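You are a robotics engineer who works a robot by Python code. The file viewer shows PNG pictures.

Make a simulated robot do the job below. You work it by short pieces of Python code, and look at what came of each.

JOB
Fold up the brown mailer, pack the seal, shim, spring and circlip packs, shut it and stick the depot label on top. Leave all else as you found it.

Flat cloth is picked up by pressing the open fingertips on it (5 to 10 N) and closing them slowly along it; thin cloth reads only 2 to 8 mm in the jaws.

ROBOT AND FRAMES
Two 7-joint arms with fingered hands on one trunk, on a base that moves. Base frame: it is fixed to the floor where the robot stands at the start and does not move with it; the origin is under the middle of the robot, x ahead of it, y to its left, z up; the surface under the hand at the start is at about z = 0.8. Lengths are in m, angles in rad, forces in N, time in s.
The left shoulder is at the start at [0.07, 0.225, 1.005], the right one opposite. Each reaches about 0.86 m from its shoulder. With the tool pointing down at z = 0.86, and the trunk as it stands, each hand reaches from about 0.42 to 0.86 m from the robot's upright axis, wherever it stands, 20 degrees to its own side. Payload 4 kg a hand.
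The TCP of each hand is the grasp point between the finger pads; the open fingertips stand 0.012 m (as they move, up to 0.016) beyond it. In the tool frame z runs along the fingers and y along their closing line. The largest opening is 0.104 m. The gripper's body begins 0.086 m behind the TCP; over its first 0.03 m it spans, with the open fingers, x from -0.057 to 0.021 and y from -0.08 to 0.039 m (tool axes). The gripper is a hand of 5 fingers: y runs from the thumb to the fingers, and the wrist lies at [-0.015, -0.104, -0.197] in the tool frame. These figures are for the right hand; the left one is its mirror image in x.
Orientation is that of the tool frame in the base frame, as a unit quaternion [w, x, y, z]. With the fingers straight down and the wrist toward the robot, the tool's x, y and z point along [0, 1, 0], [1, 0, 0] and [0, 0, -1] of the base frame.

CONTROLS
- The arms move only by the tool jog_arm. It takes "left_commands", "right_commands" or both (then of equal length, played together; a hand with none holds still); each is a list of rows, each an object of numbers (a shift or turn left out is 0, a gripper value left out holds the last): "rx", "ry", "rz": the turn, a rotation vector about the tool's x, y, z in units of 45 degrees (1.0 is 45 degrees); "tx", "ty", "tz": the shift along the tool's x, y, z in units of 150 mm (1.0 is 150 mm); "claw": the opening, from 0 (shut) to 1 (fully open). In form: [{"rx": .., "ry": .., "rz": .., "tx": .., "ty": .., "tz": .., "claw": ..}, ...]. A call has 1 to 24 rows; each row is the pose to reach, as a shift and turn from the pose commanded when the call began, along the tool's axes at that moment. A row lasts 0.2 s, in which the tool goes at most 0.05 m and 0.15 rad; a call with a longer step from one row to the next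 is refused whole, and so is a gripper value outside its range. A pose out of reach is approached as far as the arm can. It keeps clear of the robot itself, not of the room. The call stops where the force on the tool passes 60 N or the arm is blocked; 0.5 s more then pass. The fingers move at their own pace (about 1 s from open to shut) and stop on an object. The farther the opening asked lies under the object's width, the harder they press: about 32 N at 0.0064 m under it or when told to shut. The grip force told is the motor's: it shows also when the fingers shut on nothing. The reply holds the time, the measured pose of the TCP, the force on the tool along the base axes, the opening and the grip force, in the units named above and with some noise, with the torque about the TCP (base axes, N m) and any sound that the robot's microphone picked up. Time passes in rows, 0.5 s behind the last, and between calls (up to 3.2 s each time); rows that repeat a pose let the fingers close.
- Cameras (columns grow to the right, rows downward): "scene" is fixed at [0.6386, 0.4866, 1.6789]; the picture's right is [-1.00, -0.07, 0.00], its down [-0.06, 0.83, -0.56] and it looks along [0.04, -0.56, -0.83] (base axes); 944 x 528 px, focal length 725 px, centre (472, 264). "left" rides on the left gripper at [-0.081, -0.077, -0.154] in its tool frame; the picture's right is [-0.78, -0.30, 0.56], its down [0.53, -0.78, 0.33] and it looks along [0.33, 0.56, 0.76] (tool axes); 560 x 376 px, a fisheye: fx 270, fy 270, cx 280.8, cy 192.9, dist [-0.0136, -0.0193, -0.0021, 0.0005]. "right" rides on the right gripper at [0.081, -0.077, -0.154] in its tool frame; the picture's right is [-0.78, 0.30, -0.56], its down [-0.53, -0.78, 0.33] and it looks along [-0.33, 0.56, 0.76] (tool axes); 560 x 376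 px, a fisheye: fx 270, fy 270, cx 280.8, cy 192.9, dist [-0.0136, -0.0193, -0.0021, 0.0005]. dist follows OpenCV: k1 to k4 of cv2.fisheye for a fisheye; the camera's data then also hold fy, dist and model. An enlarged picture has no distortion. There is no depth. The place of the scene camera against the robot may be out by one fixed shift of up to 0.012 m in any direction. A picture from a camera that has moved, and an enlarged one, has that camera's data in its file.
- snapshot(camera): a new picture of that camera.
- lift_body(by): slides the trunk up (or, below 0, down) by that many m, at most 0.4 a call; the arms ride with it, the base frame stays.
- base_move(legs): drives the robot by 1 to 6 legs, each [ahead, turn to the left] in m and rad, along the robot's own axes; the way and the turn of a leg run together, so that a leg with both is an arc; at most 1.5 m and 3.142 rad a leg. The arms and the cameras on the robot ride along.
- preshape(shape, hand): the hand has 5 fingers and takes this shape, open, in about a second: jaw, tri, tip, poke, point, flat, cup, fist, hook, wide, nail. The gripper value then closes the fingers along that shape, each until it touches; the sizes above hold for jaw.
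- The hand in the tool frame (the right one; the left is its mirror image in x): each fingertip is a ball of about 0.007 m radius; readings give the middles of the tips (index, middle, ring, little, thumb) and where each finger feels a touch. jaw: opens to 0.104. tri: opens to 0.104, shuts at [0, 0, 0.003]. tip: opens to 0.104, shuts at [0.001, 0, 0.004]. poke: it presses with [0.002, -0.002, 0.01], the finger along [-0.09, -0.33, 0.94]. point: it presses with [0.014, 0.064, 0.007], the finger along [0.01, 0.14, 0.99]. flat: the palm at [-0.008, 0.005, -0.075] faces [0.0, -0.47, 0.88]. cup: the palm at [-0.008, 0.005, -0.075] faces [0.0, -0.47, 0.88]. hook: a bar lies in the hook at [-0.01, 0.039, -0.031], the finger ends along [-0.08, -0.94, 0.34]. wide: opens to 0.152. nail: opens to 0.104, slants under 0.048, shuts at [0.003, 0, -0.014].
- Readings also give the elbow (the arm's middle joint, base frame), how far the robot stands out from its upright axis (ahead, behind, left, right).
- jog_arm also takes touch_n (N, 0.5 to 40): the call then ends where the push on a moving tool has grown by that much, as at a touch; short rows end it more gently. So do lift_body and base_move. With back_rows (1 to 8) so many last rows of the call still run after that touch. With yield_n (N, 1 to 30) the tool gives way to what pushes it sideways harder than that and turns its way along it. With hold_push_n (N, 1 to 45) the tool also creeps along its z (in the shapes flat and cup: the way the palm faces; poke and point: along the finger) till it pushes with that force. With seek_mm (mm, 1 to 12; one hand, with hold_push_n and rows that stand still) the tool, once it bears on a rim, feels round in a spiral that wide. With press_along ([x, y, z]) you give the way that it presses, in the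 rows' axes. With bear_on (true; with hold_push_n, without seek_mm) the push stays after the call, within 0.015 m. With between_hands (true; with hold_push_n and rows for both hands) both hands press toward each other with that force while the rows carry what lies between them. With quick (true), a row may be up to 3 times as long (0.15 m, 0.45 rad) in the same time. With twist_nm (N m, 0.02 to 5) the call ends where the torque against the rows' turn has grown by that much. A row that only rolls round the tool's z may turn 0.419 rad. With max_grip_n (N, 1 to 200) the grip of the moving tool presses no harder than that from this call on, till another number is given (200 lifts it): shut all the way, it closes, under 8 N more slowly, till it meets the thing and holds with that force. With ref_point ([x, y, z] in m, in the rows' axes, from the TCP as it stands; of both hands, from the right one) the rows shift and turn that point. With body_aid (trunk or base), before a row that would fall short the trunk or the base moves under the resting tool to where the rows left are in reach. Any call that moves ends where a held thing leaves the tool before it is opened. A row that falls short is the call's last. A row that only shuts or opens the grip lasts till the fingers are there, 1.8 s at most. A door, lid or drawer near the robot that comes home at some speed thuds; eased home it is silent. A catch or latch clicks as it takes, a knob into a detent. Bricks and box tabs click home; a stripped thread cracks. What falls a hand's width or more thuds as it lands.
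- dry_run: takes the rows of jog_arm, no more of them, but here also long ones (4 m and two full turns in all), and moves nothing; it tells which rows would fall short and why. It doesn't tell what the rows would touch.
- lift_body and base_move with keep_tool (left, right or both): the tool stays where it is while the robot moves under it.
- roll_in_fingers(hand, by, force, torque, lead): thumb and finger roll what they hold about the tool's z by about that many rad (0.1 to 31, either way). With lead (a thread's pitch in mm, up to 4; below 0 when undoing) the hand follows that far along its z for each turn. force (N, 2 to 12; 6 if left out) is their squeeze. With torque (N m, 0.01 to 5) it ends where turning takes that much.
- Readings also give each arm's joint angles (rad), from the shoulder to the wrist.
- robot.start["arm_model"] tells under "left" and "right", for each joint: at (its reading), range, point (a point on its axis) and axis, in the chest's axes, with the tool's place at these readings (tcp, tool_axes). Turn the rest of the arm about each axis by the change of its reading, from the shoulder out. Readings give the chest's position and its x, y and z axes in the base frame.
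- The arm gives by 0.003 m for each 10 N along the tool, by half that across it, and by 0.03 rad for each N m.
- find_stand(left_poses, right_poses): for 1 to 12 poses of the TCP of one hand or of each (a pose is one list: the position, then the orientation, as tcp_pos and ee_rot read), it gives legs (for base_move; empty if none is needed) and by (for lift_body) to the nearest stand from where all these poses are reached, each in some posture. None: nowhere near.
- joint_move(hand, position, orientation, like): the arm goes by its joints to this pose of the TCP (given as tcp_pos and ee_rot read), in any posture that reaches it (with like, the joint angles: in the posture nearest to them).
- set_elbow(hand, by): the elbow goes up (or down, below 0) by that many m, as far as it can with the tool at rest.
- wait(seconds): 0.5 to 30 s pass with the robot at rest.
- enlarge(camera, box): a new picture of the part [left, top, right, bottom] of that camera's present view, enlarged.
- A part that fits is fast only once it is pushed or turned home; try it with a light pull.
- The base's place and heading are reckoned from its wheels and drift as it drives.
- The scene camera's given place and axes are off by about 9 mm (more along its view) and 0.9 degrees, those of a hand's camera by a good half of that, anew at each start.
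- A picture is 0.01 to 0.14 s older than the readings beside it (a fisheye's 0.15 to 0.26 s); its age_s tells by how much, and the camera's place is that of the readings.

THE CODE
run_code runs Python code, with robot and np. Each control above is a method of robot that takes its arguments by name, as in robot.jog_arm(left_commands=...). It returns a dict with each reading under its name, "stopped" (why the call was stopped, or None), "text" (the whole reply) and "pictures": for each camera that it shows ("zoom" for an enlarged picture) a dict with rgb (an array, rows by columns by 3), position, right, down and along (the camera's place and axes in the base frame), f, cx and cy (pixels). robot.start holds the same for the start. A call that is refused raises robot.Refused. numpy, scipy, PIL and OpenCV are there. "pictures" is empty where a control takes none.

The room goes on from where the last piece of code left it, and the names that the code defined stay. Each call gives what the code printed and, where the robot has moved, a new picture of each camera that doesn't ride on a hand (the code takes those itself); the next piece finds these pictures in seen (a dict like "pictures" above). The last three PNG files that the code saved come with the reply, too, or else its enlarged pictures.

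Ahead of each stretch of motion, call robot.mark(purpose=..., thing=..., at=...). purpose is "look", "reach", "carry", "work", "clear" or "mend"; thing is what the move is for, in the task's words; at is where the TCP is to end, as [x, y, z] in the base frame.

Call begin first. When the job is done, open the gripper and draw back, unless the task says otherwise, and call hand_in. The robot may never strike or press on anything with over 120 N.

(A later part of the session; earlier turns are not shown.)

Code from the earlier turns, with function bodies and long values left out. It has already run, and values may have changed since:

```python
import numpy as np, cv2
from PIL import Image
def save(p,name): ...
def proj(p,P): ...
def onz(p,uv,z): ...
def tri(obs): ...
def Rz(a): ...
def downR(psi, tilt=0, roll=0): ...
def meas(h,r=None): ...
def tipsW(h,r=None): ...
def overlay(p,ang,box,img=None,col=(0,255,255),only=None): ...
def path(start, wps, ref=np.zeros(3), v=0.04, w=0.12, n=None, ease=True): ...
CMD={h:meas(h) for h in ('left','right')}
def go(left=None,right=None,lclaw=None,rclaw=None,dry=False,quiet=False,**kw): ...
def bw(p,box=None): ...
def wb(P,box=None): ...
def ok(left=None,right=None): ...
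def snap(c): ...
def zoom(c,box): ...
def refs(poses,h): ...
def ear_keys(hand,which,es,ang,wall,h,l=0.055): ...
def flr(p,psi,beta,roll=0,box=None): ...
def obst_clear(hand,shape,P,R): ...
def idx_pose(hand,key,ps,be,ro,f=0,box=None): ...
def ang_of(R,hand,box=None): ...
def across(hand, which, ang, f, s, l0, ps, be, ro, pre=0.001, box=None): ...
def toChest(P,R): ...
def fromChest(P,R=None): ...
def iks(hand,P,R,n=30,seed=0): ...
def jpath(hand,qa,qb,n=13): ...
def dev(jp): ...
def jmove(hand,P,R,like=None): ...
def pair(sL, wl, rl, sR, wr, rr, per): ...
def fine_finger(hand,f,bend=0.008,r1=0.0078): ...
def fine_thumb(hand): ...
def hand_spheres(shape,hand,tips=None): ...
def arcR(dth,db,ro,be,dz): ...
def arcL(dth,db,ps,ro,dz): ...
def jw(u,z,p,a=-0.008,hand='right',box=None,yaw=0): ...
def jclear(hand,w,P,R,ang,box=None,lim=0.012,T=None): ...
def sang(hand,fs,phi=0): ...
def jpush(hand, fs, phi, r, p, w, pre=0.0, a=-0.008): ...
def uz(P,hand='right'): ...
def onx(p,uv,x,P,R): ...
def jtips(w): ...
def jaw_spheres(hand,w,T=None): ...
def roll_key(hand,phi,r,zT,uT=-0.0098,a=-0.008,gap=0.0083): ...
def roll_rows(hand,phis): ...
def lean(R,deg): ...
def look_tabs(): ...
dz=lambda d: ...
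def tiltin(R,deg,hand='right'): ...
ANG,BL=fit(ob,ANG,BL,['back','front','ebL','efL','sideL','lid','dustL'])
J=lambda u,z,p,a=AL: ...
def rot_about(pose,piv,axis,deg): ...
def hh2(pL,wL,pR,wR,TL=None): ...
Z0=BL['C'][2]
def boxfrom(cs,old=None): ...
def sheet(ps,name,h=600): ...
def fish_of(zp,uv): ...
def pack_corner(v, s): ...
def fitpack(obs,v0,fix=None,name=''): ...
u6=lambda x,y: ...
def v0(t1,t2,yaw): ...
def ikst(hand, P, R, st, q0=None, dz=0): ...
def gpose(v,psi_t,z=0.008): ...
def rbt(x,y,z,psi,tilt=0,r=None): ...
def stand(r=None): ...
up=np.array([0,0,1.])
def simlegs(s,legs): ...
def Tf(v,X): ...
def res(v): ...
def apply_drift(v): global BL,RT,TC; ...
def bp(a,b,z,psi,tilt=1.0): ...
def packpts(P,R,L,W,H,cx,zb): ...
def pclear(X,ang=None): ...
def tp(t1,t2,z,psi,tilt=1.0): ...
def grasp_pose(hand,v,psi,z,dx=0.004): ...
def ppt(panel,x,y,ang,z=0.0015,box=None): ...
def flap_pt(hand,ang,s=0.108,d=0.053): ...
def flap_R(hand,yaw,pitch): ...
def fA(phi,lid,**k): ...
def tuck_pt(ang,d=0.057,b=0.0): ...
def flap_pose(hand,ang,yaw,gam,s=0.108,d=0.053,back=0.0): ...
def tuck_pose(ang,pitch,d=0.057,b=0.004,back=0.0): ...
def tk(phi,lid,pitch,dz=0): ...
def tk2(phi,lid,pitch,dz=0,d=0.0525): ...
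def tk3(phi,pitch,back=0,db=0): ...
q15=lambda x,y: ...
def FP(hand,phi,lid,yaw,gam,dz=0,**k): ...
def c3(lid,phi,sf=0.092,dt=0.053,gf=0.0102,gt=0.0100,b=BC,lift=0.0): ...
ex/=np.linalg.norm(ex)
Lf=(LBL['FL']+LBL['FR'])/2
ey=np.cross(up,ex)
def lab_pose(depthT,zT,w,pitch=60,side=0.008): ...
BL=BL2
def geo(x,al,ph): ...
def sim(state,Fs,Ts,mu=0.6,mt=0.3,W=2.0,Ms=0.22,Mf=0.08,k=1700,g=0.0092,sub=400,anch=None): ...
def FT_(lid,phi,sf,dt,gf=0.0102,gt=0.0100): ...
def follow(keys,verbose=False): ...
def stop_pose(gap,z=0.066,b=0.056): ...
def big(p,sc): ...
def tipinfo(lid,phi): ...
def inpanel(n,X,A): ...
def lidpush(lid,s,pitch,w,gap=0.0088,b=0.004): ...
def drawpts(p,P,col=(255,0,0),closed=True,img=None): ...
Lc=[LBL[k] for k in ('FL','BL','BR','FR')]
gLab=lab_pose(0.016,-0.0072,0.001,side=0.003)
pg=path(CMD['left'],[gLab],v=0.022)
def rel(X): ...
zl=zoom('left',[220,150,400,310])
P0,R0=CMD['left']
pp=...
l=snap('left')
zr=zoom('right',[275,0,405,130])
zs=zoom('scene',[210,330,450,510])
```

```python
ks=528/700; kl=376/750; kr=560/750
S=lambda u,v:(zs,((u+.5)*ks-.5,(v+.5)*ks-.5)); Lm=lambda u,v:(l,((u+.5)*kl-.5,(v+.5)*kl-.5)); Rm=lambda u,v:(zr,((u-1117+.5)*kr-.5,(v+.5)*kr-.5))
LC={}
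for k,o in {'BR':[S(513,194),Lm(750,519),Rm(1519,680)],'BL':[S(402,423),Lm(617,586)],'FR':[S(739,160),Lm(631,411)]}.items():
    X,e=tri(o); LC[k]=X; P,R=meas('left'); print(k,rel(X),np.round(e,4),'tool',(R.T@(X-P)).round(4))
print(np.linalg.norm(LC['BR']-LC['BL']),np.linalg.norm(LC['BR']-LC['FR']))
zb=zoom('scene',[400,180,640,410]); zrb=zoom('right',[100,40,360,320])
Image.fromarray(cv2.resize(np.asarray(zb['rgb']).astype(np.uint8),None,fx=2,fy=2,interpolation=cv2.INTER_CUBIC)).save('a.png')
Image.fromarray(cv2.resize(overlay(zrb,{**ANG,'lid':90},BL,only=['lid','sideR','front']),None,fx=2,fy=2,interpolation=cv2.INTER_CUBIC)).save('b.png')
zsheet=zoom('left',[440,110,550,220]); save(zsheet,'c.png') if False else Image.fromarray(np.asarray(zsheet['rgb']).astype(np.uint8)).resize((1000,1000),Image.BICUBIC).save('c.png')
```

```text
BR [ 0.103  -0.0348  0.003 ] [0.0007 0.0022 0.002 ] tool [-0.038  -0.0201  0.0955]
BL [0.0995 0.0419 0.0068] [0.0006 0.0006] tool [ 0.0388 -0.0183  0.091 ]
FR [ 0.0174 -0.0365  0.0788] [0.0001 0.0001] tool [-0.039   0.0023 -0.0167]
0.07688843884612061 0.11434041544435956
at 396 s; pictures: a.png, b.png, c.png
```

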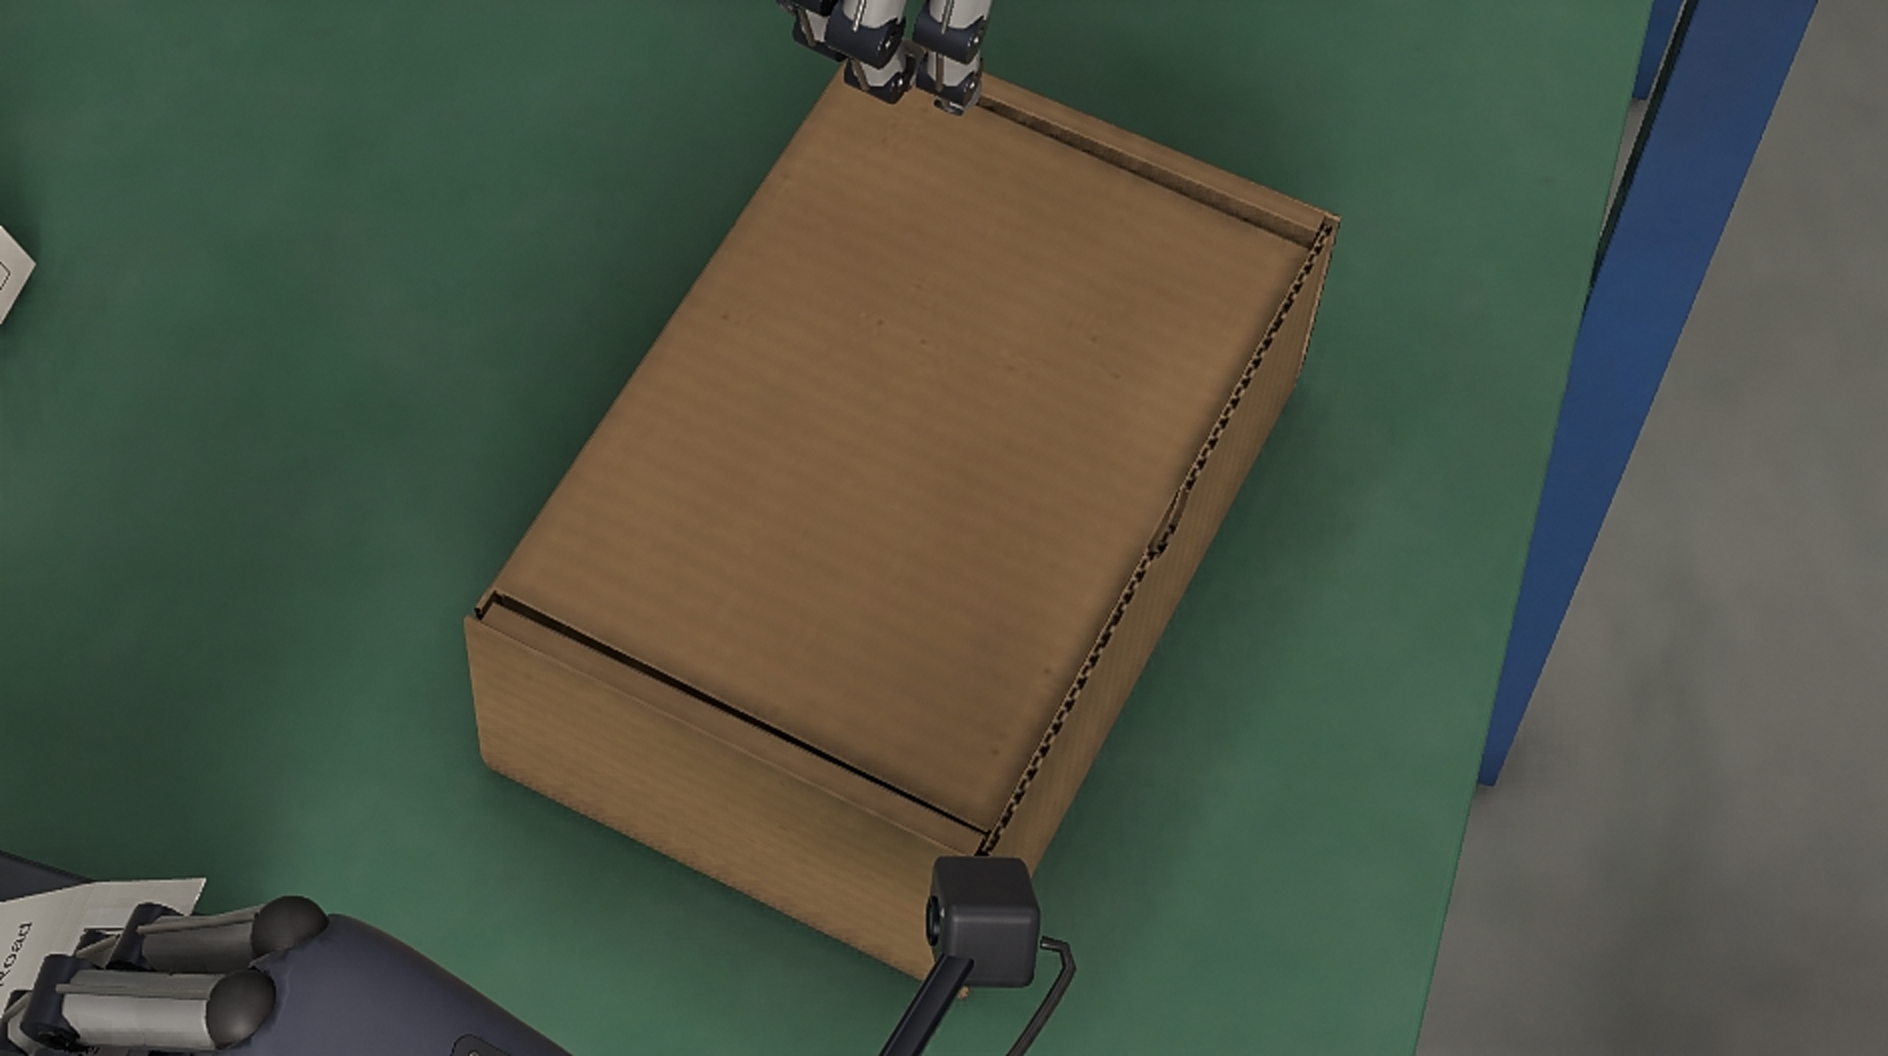

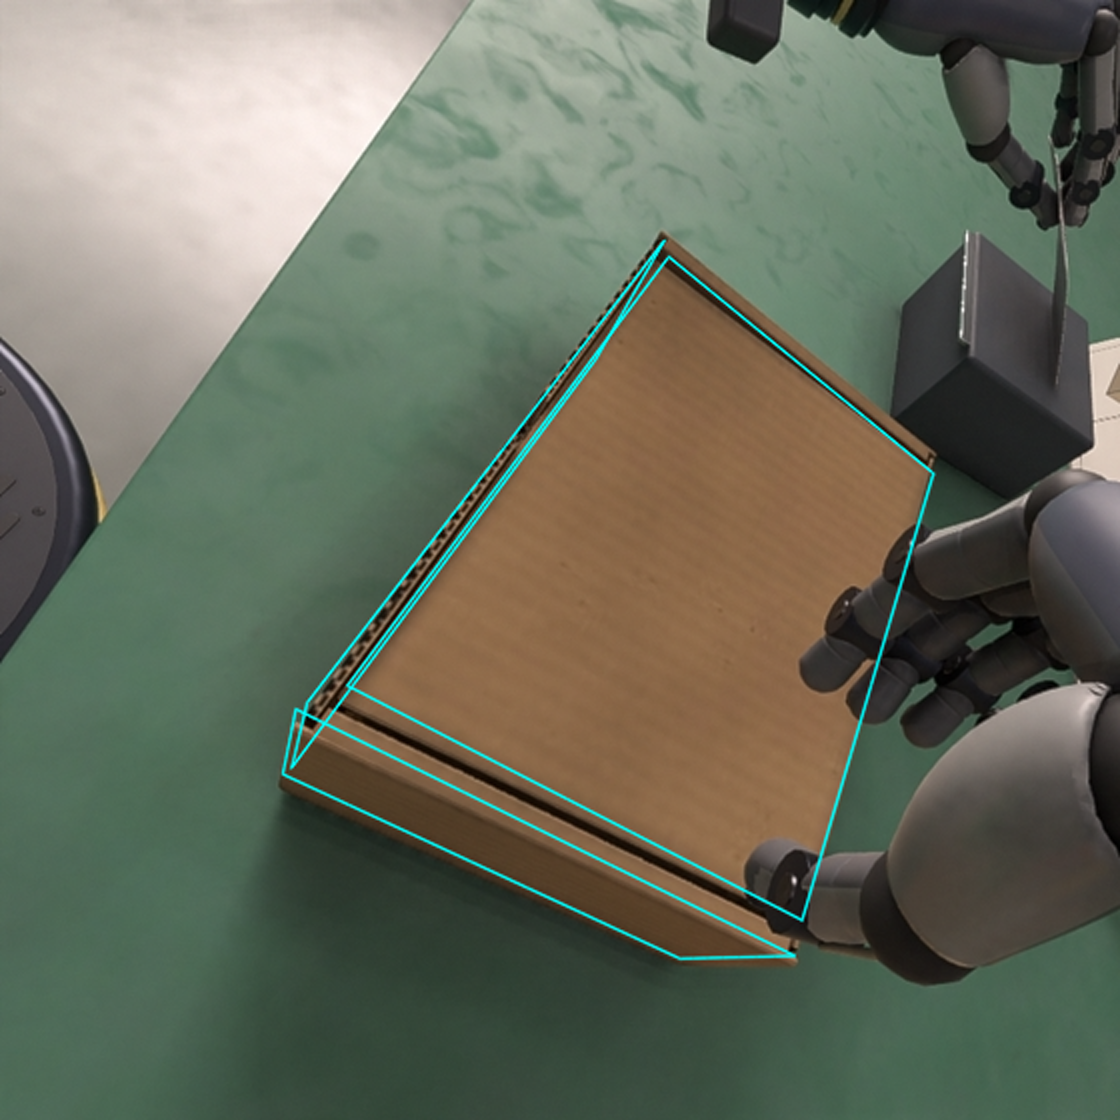

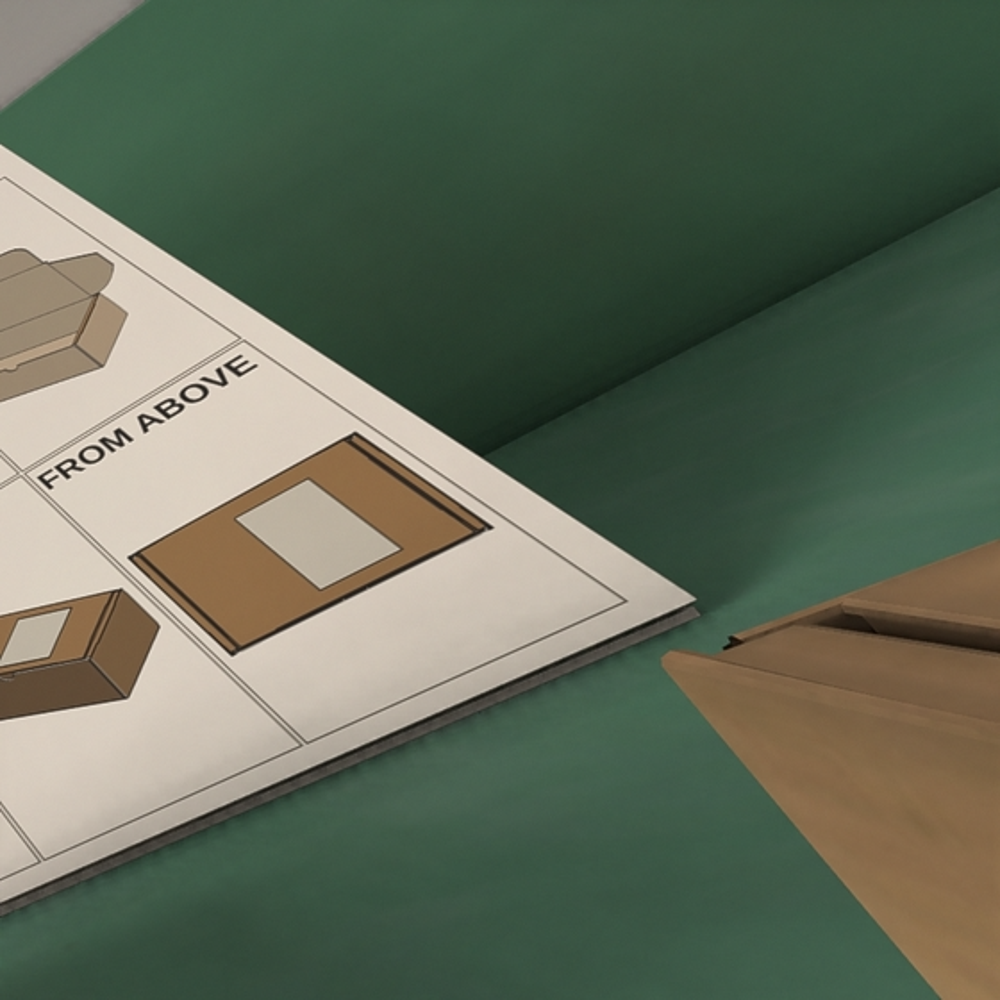

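```python
H=cv2.getPerspectiveTransform(np.float32([(128,557),(356,432),(494,528),(233,656)]),np.float32([(0.0792,0.1205),(0.0792,-0.1205),(-0.0792,-0.1205),(-0.0792,0.1205)]))
q=cv2.perspectiveTransform(np.float32([[(234,518),(309,477),(404,548),(319,591)]]),H)[0]; print(q.round(4),q.mean(0))
h2=lambda u,v:((u+.5)/2-.5,(v+.5)/2-.5)
zt=Z0+0.0855
csS={'RF':onz(zb,h2(1339,216),zt),'LB':onz(zb,h2(466,618),zt),'LF':onz(zb,h2(984,866),zt)}
csR={'LF':onz(zrb,h2(662,232),zt),'LB':onz(zrb,h2(936,457),zt),'RF':onz(zrb,h2(295,724),zt),'RB':onz(zrb,h2(797,960),zt)}
bS=boxfrom(csS); bR=boxfrom(csR)
for k,(a,b) in {'RF':((1339,216),(295,724)),'LB':((466,618),(936,457)),'LF':((984,866),(662,232))}.items():
    X,e=tri([(zb,h2(*a)),(zrb,h2(*b))]); print(k,wb(X,BL).round(4),np.round(e,4))
```

```text
[[ 0.059   0.0182]
 [ 0.0595 -0.0591]
 [-0.0572 -0.0596]
 [-0.0577  0.0198]] [ 0.0009 -0.0202]
box [ 0.6026 -0.0467] -25.29 table [0.1766 0.3741 0.    ] {'RF': array([ -78.2, -119.9]), 'LB': array([ 78. , 119.3]), 'LF': array([-77.8, 119.6])}
box [ 0.6006 -0.0476] -25.69 table [0.1749 0.3727 0.    ] {'LF': array([-78.3, 119.4]), 'LB': array([ 78.1, 118.4]), 'RF': array([ -78.1, -119. ]), 'RB': array([  78.4, -118.7])}
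RF [-0.0755 -0.1217  0.0858] [0.0011 0.0011]
LB [0.0776 0.1199 0.0837] [0. 0.]
LF [-0.0794  0.1175  0.0848] [0.0006 0.0006]
at 396 s; pictures: none, as the robot has not moved
```

```python
BL=dict(BL); BL.update(C=np.array([0.6016,-0.0471,Z0]),yaw=-25.5,R=Rz(-25.5)); ea=BL['R'][:,0]; eb=BL['R'][:,1]
FE=np.array([0.0,-0.019,0.0945])   # far edge's middle in the left tool frame
def lab_hover(a,b,z,pitch=60,psi=0): 
    R=BL['R']@downR(psi,pitch); return bw([a,b,z],BL)-R@FE,R
hov=lab_hover(0.0575,-0.020,0.096); print(wb(hov[0],BL))
P0,R0=CMD['left']
wpL=[(P0+up*0.03-ex*0.012-ey*0.01,R0),(bw([0.0,0.12,0.185],BL),BL['R']@downR(4,60)),(hov[0]+eb*0.035+up*0.014-ea*0.004,hov[1]),hov]
pL=path(CMD['left'],wpL,v=0.03); print(len(pL))
for p in pL:
    far=p[0]+p[1]@FE; print(wb(p[0],BL).round(3),'far',wb(far,BL).round(3),jclear('left',0.0,*p,ANG),hh2(p,0.0,CMD['right'],0.04))
print(ok(left=pL))
def lab_low(h,pitch=60,L=0.0965):
    R=BL['R']@downR(0,pitch); return bw([0.0575-np.sqrt(L*L-h*h),-0.020,0.086+h],BL),R
for h in (0.035,0.03,0.025,0.02,0.016):
    for pi in (55,60,65): print(h,pi,jclear('left',0.0,*lab_low(h,pi),ANG,lim=0.02),hh2(lab_low(h,pi),0.0,bp(0.038,-0.02,0.097,90,0),0.04))
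```

```text
[-0.0148 -0.02    0.1597]
15
[0.077 0.282 0.146] far [0.148 0.294 0.082] {} cam-index 216
[0.072 0.277 0.163] far [0.144 0.289 0.099] {} cam-index 211
[0.064 0.265 0.173] far [0.135 0.277 0.109] {} cam-index 207
[0.052 0.245 0.177] far [0.123 0.256 0.113] {} cam-index 201
[0.039 0.22  0.18 ] far [0.111 0.229 0.117] {} cam-index 194
[0.026 0.192 0.183] far [0.098 0.2   0.119] {} cam-index 188
[0.014 0.162 0.184] far [0.086 0.169 0.121] {} cam-index 184
[0.004 0.133 0.185] far [0.076 0.139 0.121] {} index-index 162
[-0.004  0.106  0.185] far [0.068 0.111 0.121] {} index-index 136
[-0.011  0.078  0.183] far [0.061 0.082 0.119] {} index-index 110
[-0.016  0.05   0.18 ] far [0.056 0.052 0.116] {} index-index 84
[-0.019  0.023  0.175] far [0.053 0.023 0.111] {} index-index 60
[-0.018 -0.001  0.169] far [ 0.055 -0.001  0.105] {} index-index 41
[-0.016 -0.015  0.162] far [ 0.057 -0.015  0.098] {} index-index 30
[-0.015 -0.02   0.16 ] far [ 0.057 -0.02   0.096] {} index-index 27
True
0.035 55 {} ring-index 44
0.035 60 {} ring-index 45
0.035 65 {'front': 'thumb 19'} ring-index 45
0.03 55 {'lid': 'thumb 16'} ring-index 46
0.03 60 {'front': 'thumb 19', 'lid': 'thumb 16', 'tuck': 'thumb 20'} ring-index 47
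0.03 65 {'front': 'thumb 14', 'lid': 'thumb 15', 'tuck': 'thumb 17'} ring-index 47
0.025 55 {'front': 'thumb 17', 'lid': 'thumb 11', 'tuck': 'thumb 18'} ring-index 48
0.025 60 {'front': 'thumb 14', 'lid': 'thumb 11', 'tuck': 'thumb 15'} ring-index 48
0.025 65 {'front': 'thumb 10', 'lid': 'thumb 11', 'tuck': 'thumb 12'} ring-index 49
0.02 55 {'front': 'thumb 12', 'lid': 'thumb 6', 'tuck': 'thumb 12'} ring-index 49
0.02 60 {'front': 'thumb 9', 'lid': 'thumb 6', 'tuck': 'thumb 10'} ring-index 50
0.02 65 {'front': 'thumb 5', 'lid': 'thumb 6', 'tuck': 'thumb 7'} ring-index 50
0.016 55 {'front': 'thumb 8', 'lid': 'thumb 2', 'tuck': 'thumb 8'} ring-index 50
0.016 60 {'front': 'thumb 5', 'lid': 'thumb 2', 'tuck': 'thumb 6'} ring-index 51
0.016 65 {'front': 'thumb 2', 'lid': 'thumb 2', 'tuck': 'thumb 3'} ring-index 51
at 396 s; pictures: scene
```

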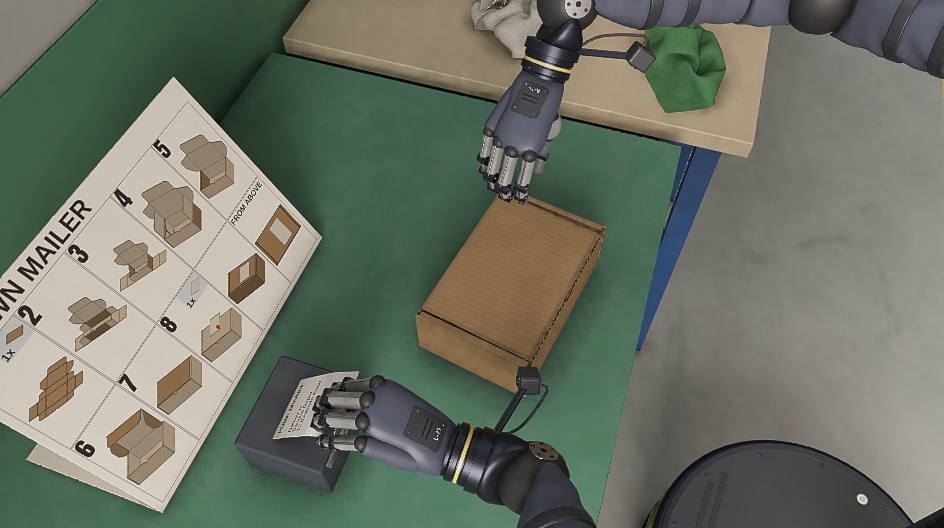

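```python
hov=lab_hover(0.0575,-0.020,0.101)
wpL=[(P0+up*0.03-ex*0.012-ey*0.01,R0),(bw([0.0,0.12,0.187],BL),BL['R']@downR(4,60)),(hov[0]+eb*0.035+up*0.012-ea*0.003,hov[1]),hov]
pL=path(CMD['left'],wpL,v=0.03); assert ok(left=pL)
robot.mark(purpose='carry',thing='depot label',at=[float(x) for x in hov[0]])
r=go(left=pL)
zs=zoom('scene',[420,190,600,350]); zr=zoom('right',[170,60,370,280]); zl=zoom('left',[220,160,420,350])
for p,n in ((zs,'a.png'),(zr,'b.png'),(zl,'c.png')):
    Image.fromarray(cv2.resize(np.asarray(p['rgb']).astype(np.uint8),None,fx=2,fy=2,interpolation=cv2.INTER_CUBIC)).save(n)
```

```text
t 400.2 stopped: None
  left tcp [ 0.5824 -0.0601  0.9682] F [0.1, 0.8, -0.3] T [-0.01, -0.03, -0.03] w 0.0 gf 5.9 err [ 2.8 -1.3  4.2] rot [-0.1  0.3  0.6] q [ 1.22  0.28 -1.91  1.81 -0.56 -1.66  1.88]
  > left_touch: [[-0.0057, 0.0001, 0.0028], [0.0111, -0.0002, 0.0034], -, -, [0.0, -0.0012, 0.0034]]
  > left joints allow a turn about the tool's z of: [2.094, -1.745]
at 400 s; pictures: scene, a.png, b.png, c.png
```

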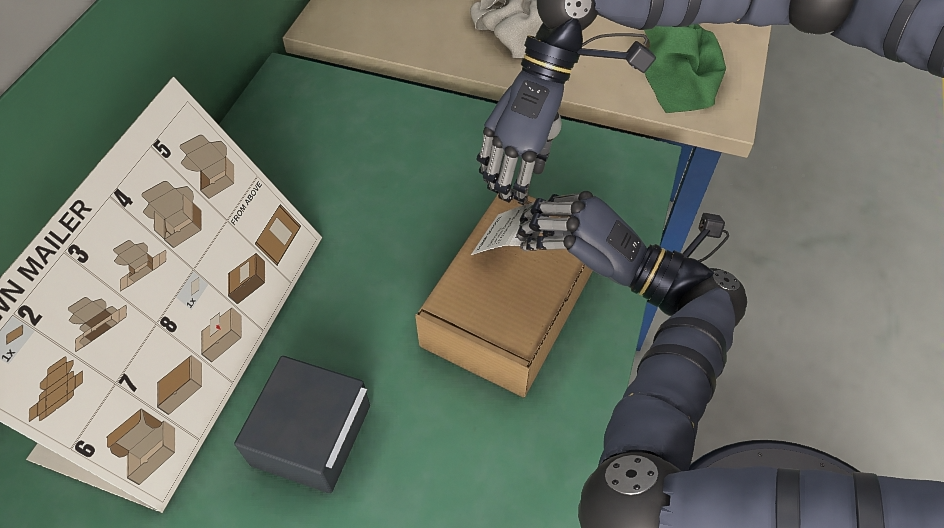

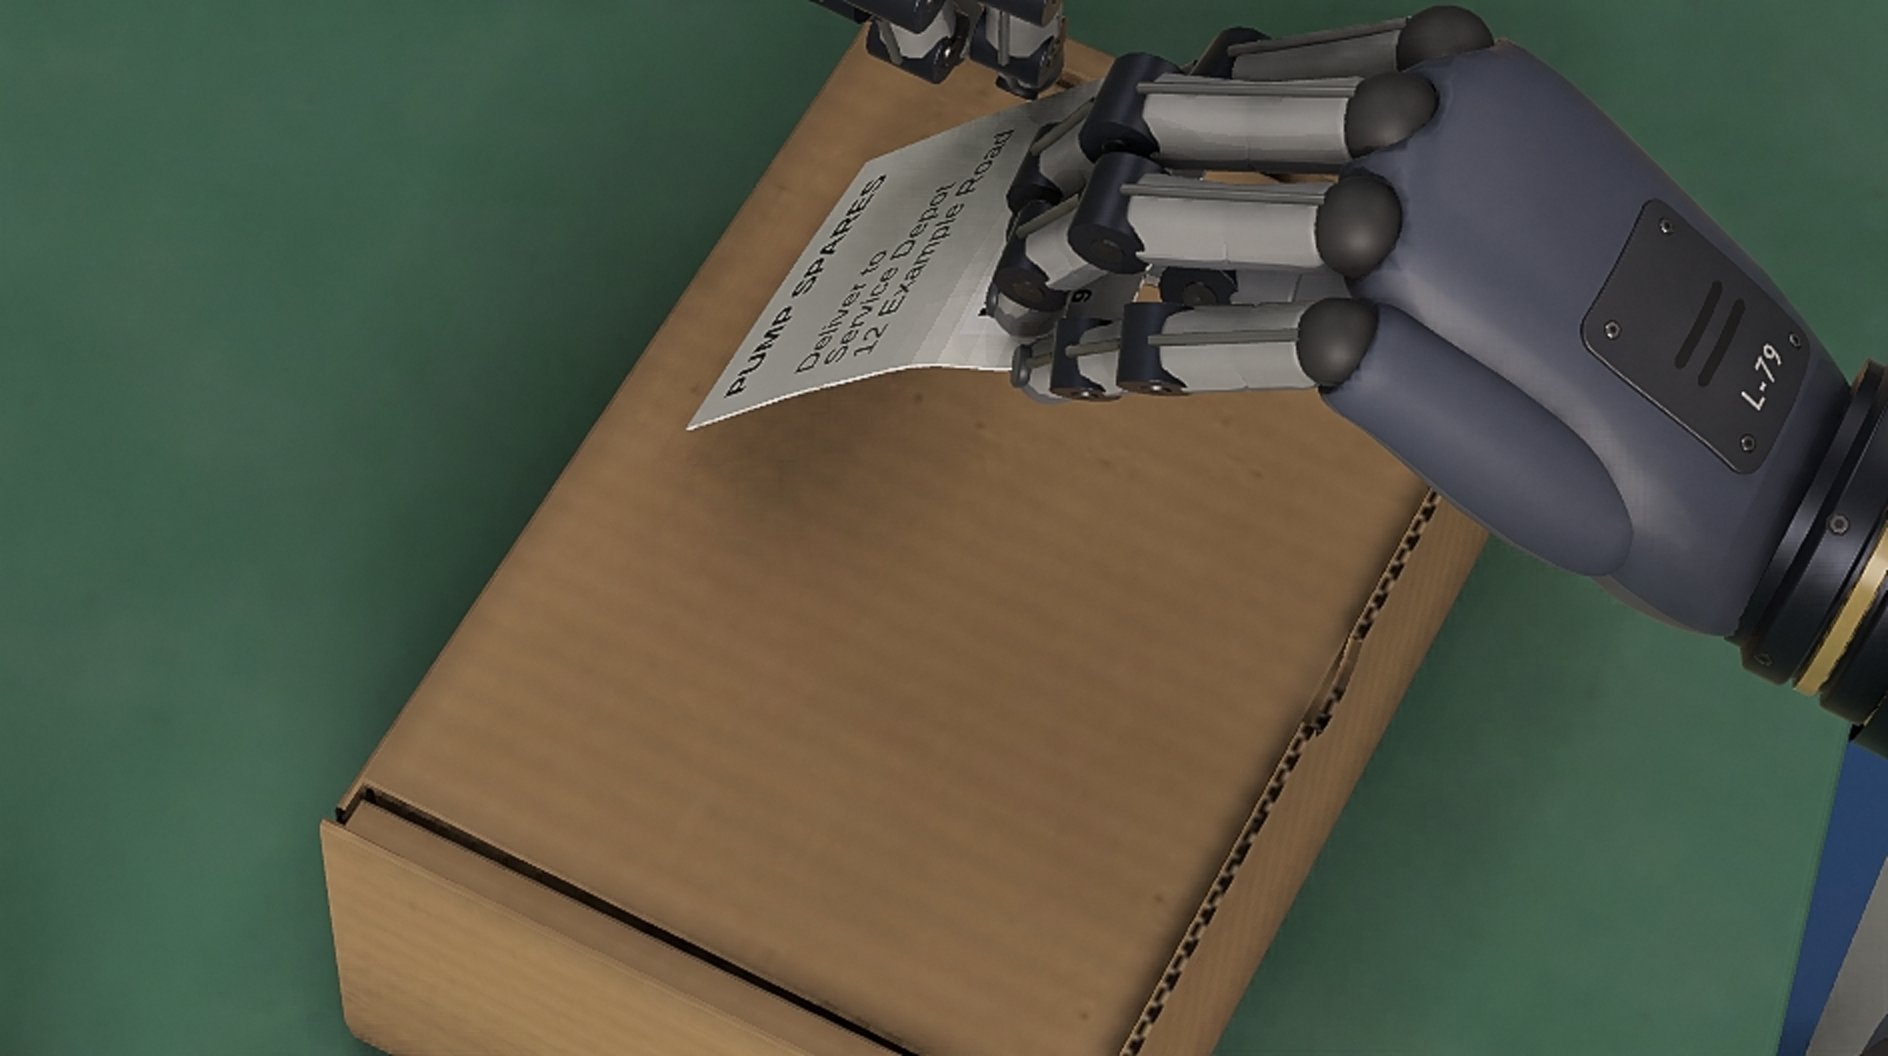

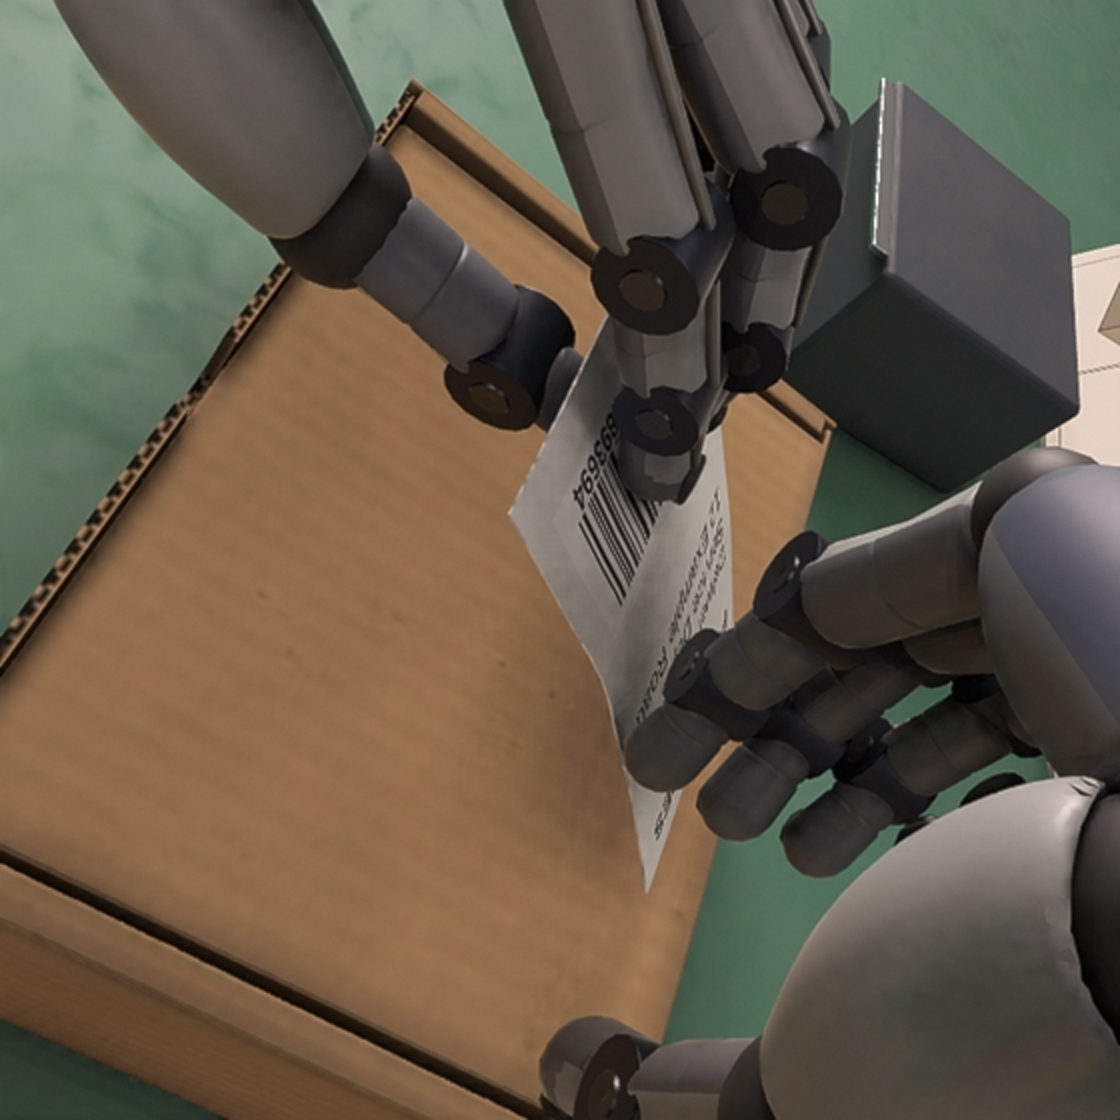

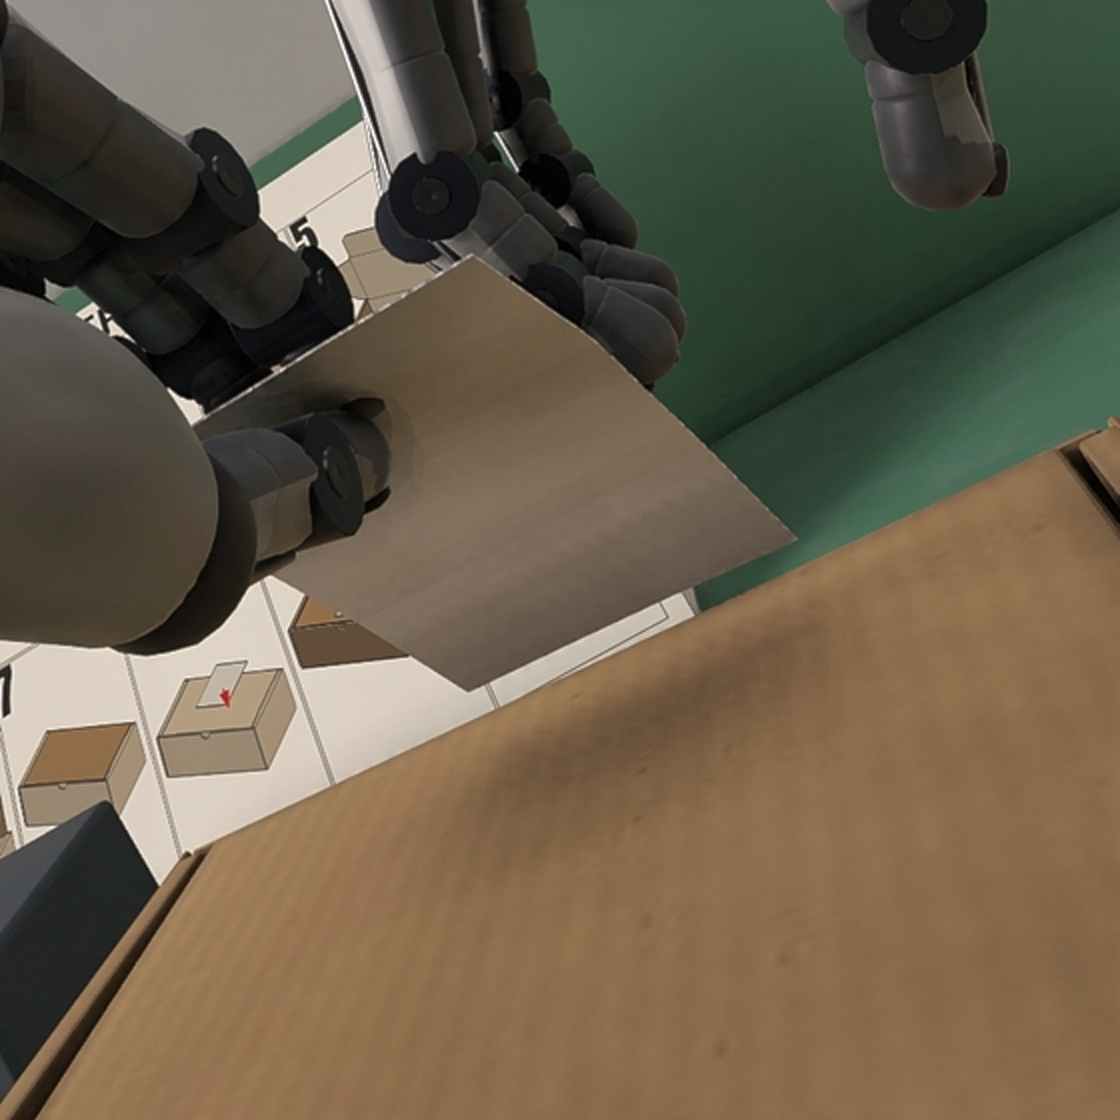

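```python
P,R=meas('left'); LC={}
for k,o in {'BR':[(zs,h2(866,162)),(zr,h2(648,893)),(zl,h2(797,540))],'BL':[(zs,h2(687,430)),(zl,h2(468,691))],'FR':[(zr,h2(510,514)),(zl,h2(472,255))]}.items():
    X,e=tri(o); LC[k]=X; print(k,wb(X,BL).round(4),np.round(e,4),'tool',(R.T@(X-P)).round(4))
print(np.linalg.norm(LC['BR']-LC['BL']),np.linalg.norm(LC['BR']-LC['FR']))
print('tcp',wb(P,BL), 'cmd',wb(CMD['left'][0],BL))
print('BR by scene+R',wb(tri([(zs,h2(866,162)),(zr,h2(648,893))])[0],BL),'BR by scene+L',wb(tri([(zs,h2(866,162)),(zl,h2(797,540))])[0],BL),'BR L+R',wb(tri([(zr,h2(648,893)),(zl,h2(797,540))])[0],BL))
print('box LB',wb(onz(zs,h2(321,820),zt),BL),wb(onz(zr,h2(836,428),zt),BL),wb(tri([(zs,h2(321,820)),(zr,h2(836,428))])[0],BL))
```

```text
BR [ 0.0565 -0.06    0.0969] [0.0008 0.0015 0.0018] tool [-0.0404 -0.0281  0.0949]
BL [0.0561 0.0173 0.099 ] [0.0007 0.0007] tool [ 0.0368 -0.026   0.094 ]
FR [-0.0264 -0.0598  0.1757] [0.0013 0.0013] tool [-0.0396 -0.0018 -0.0164]
0.0772657619537427 0.11434777259089333
tcp [-0.0117 -0.02    0.1689] cmd [-0.0148 -0.02    0.1647]
BR by scene+R [ 0.0569 -0.0612  0.0962] BR by scene+L [ 0.0561 -0.0589  0.0979] BR L+R [ 0.0568 -0.0595  0.0963]
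box LB [0.0789 0.1201 0.0855] [0.0781 0.1176 0.0855] [0.0792 0.1195 0.0841]
at 400 s; pictures: none, as the robot has not moved
```

```python
Rl=CMD['left'][1]; eL=np.array([0.003,0,0.004])
pts=[(-0.0112,0.165),(-0.0106,0.160),(-0.0105,0.156)]+[(0.0575-np.sqrt(L*L-h*h),0.086+h) for h,L in [(0.064,0.0983),(0.056,0.0983),(0.047,0.098),(0.038,0.0977),(0.030,0.0973),(0.024,0.0969),(0.0205,0.0966)]]
pL=[(bw(np.array([a,-0.0188,z])-eL,BL),Rl) for a,z in pts]
hovR=bp(0.039,-0.02,0.109,90,0)
pR=[CMD['right']]+path(CMD['right'],[bp(0.037,-0.045,0.143,90,0),bp(0.039,-0.022,0.122,90,0),hovR],n=len(pL)-1)
for a,b in zip(pL,pR): print(wb(a[0],BL).round(4),wb(b[0],BL).round(4),hh2(a,0.0,b,0.04))
assert ok(left=pL,right=pR)
robot.mark(purpose='carry',thing='depot label',at=[float(x) for x in pL[-1][0]])
r=go(left=pL,right=pR)
print(wb(meas('left')[0],BL),[wb(x,BL).round(4) for x in tipsW('right')])
zs=zoom('scene',[420,190,600,350]); zr=zoom('right',[140,90,380,330]); zl=zoom('left',[220,160,420,350])
for p,n in ((zs,'a.png'),(zr,'b.png'),(zl,'c.png')):
    tg=[bw([a,b,0.086 if a>0 else 0.084],BL) for a,b in [(0.0575,0.018),(0.0575,-0.058),(-0.0575,-0.058),(-0.0575,0.018)]]
    Image.fromarray(cv2.resize(drawpts(p,tg),None,fx=2,fy=2,interpolation=cv2.INTER_CUBIC)).save(n)
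```

```text
[-0.0142 -0.0188  0.161 ] [ 0.0279 -0.0895  0.155 ] index-index 27
[-0.0136 -0.0188  0.156 ] [ 0.0289 -0.0855  0.1549] index-index 26
[-0.0135 -0.0188  0.152 ] [ 0.0316 -0.0743  0.1534] index-index 22
[-0.0201 -0.0188  0.146 ] [ 0.0341 -0.0624  0.1501] index-index 28
[-0.0263 -0.0188  0.138 ] [ 0.0361 -0.0513  0.1458] index-index 35
[-0.0315 -0.0188  0.129 ] [ 0.0375 -0.0408  0.1408] middle-index 42
[-0.0355 -0.0188  0.12  ] [ 0.0385 -0.0298  0.133 ] middle-index 48
[-0.0381 -0.0188  0.112 ] [ 0.039  -0.0224  0.1233] middle-index 52
[-0.0394 -0.0188  0.106 ] [ 0.039  -0.0202  0.1131] middle-index 53
[-0.0399 -0.0188  0.1025] [ 0.039 -0.02   0.109] middle-index 54
t 402.6 stopped: None
  left tcp [ 0.5595 -0.0475  0.9049] F [-0.2, -1.4, 0.2] T [-0.01, -0.02, 0.0] w 0.0 gf 5.9 err [ 2.  -0.6  3.1] rot [-0.1  0.2  0.4] q [ 1.1   0.25 -1.99  1.74 -0.66 -1.7   1.96]
  right tcp [ 0.6285 -0.0817  0.9051] F [0.9, 0.0, 0.1] T [0.02, 0.0, 0.06] w 0.0394 gf 0.1 err [ 0.3  0.2 -3.2] rot [-0.1  0.5 -0.3] q [ 1.3   0.28 -1.34  0.96  1.79 -1.16 -0.98]
  > left_touch: [[-0.0062, 0.0007, 0.0032], [0.0103, -0.0005, 0.0028], -, -, [0.0, -0.0012, 0.0033]]
  > left joints allow a turn about the tool's z of: [2.443, -1.92]
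  > right joints allow a turn about the tool's z of: [2.967, -0.524]
[-0.0378 -0.0185  0.1056] [array([0.0325, 0.008 , 0.1012]), array([0.0505, 0.0075, 0.1017]), array([0.0662, 0.0085, 0.1051]), array([0.082 , 0.0094, 0.117 ]), array([ 0.0396, -0.0482,  0.103 ])]
at 403 s; pictures: scene, a.png, b.png, c.png
```

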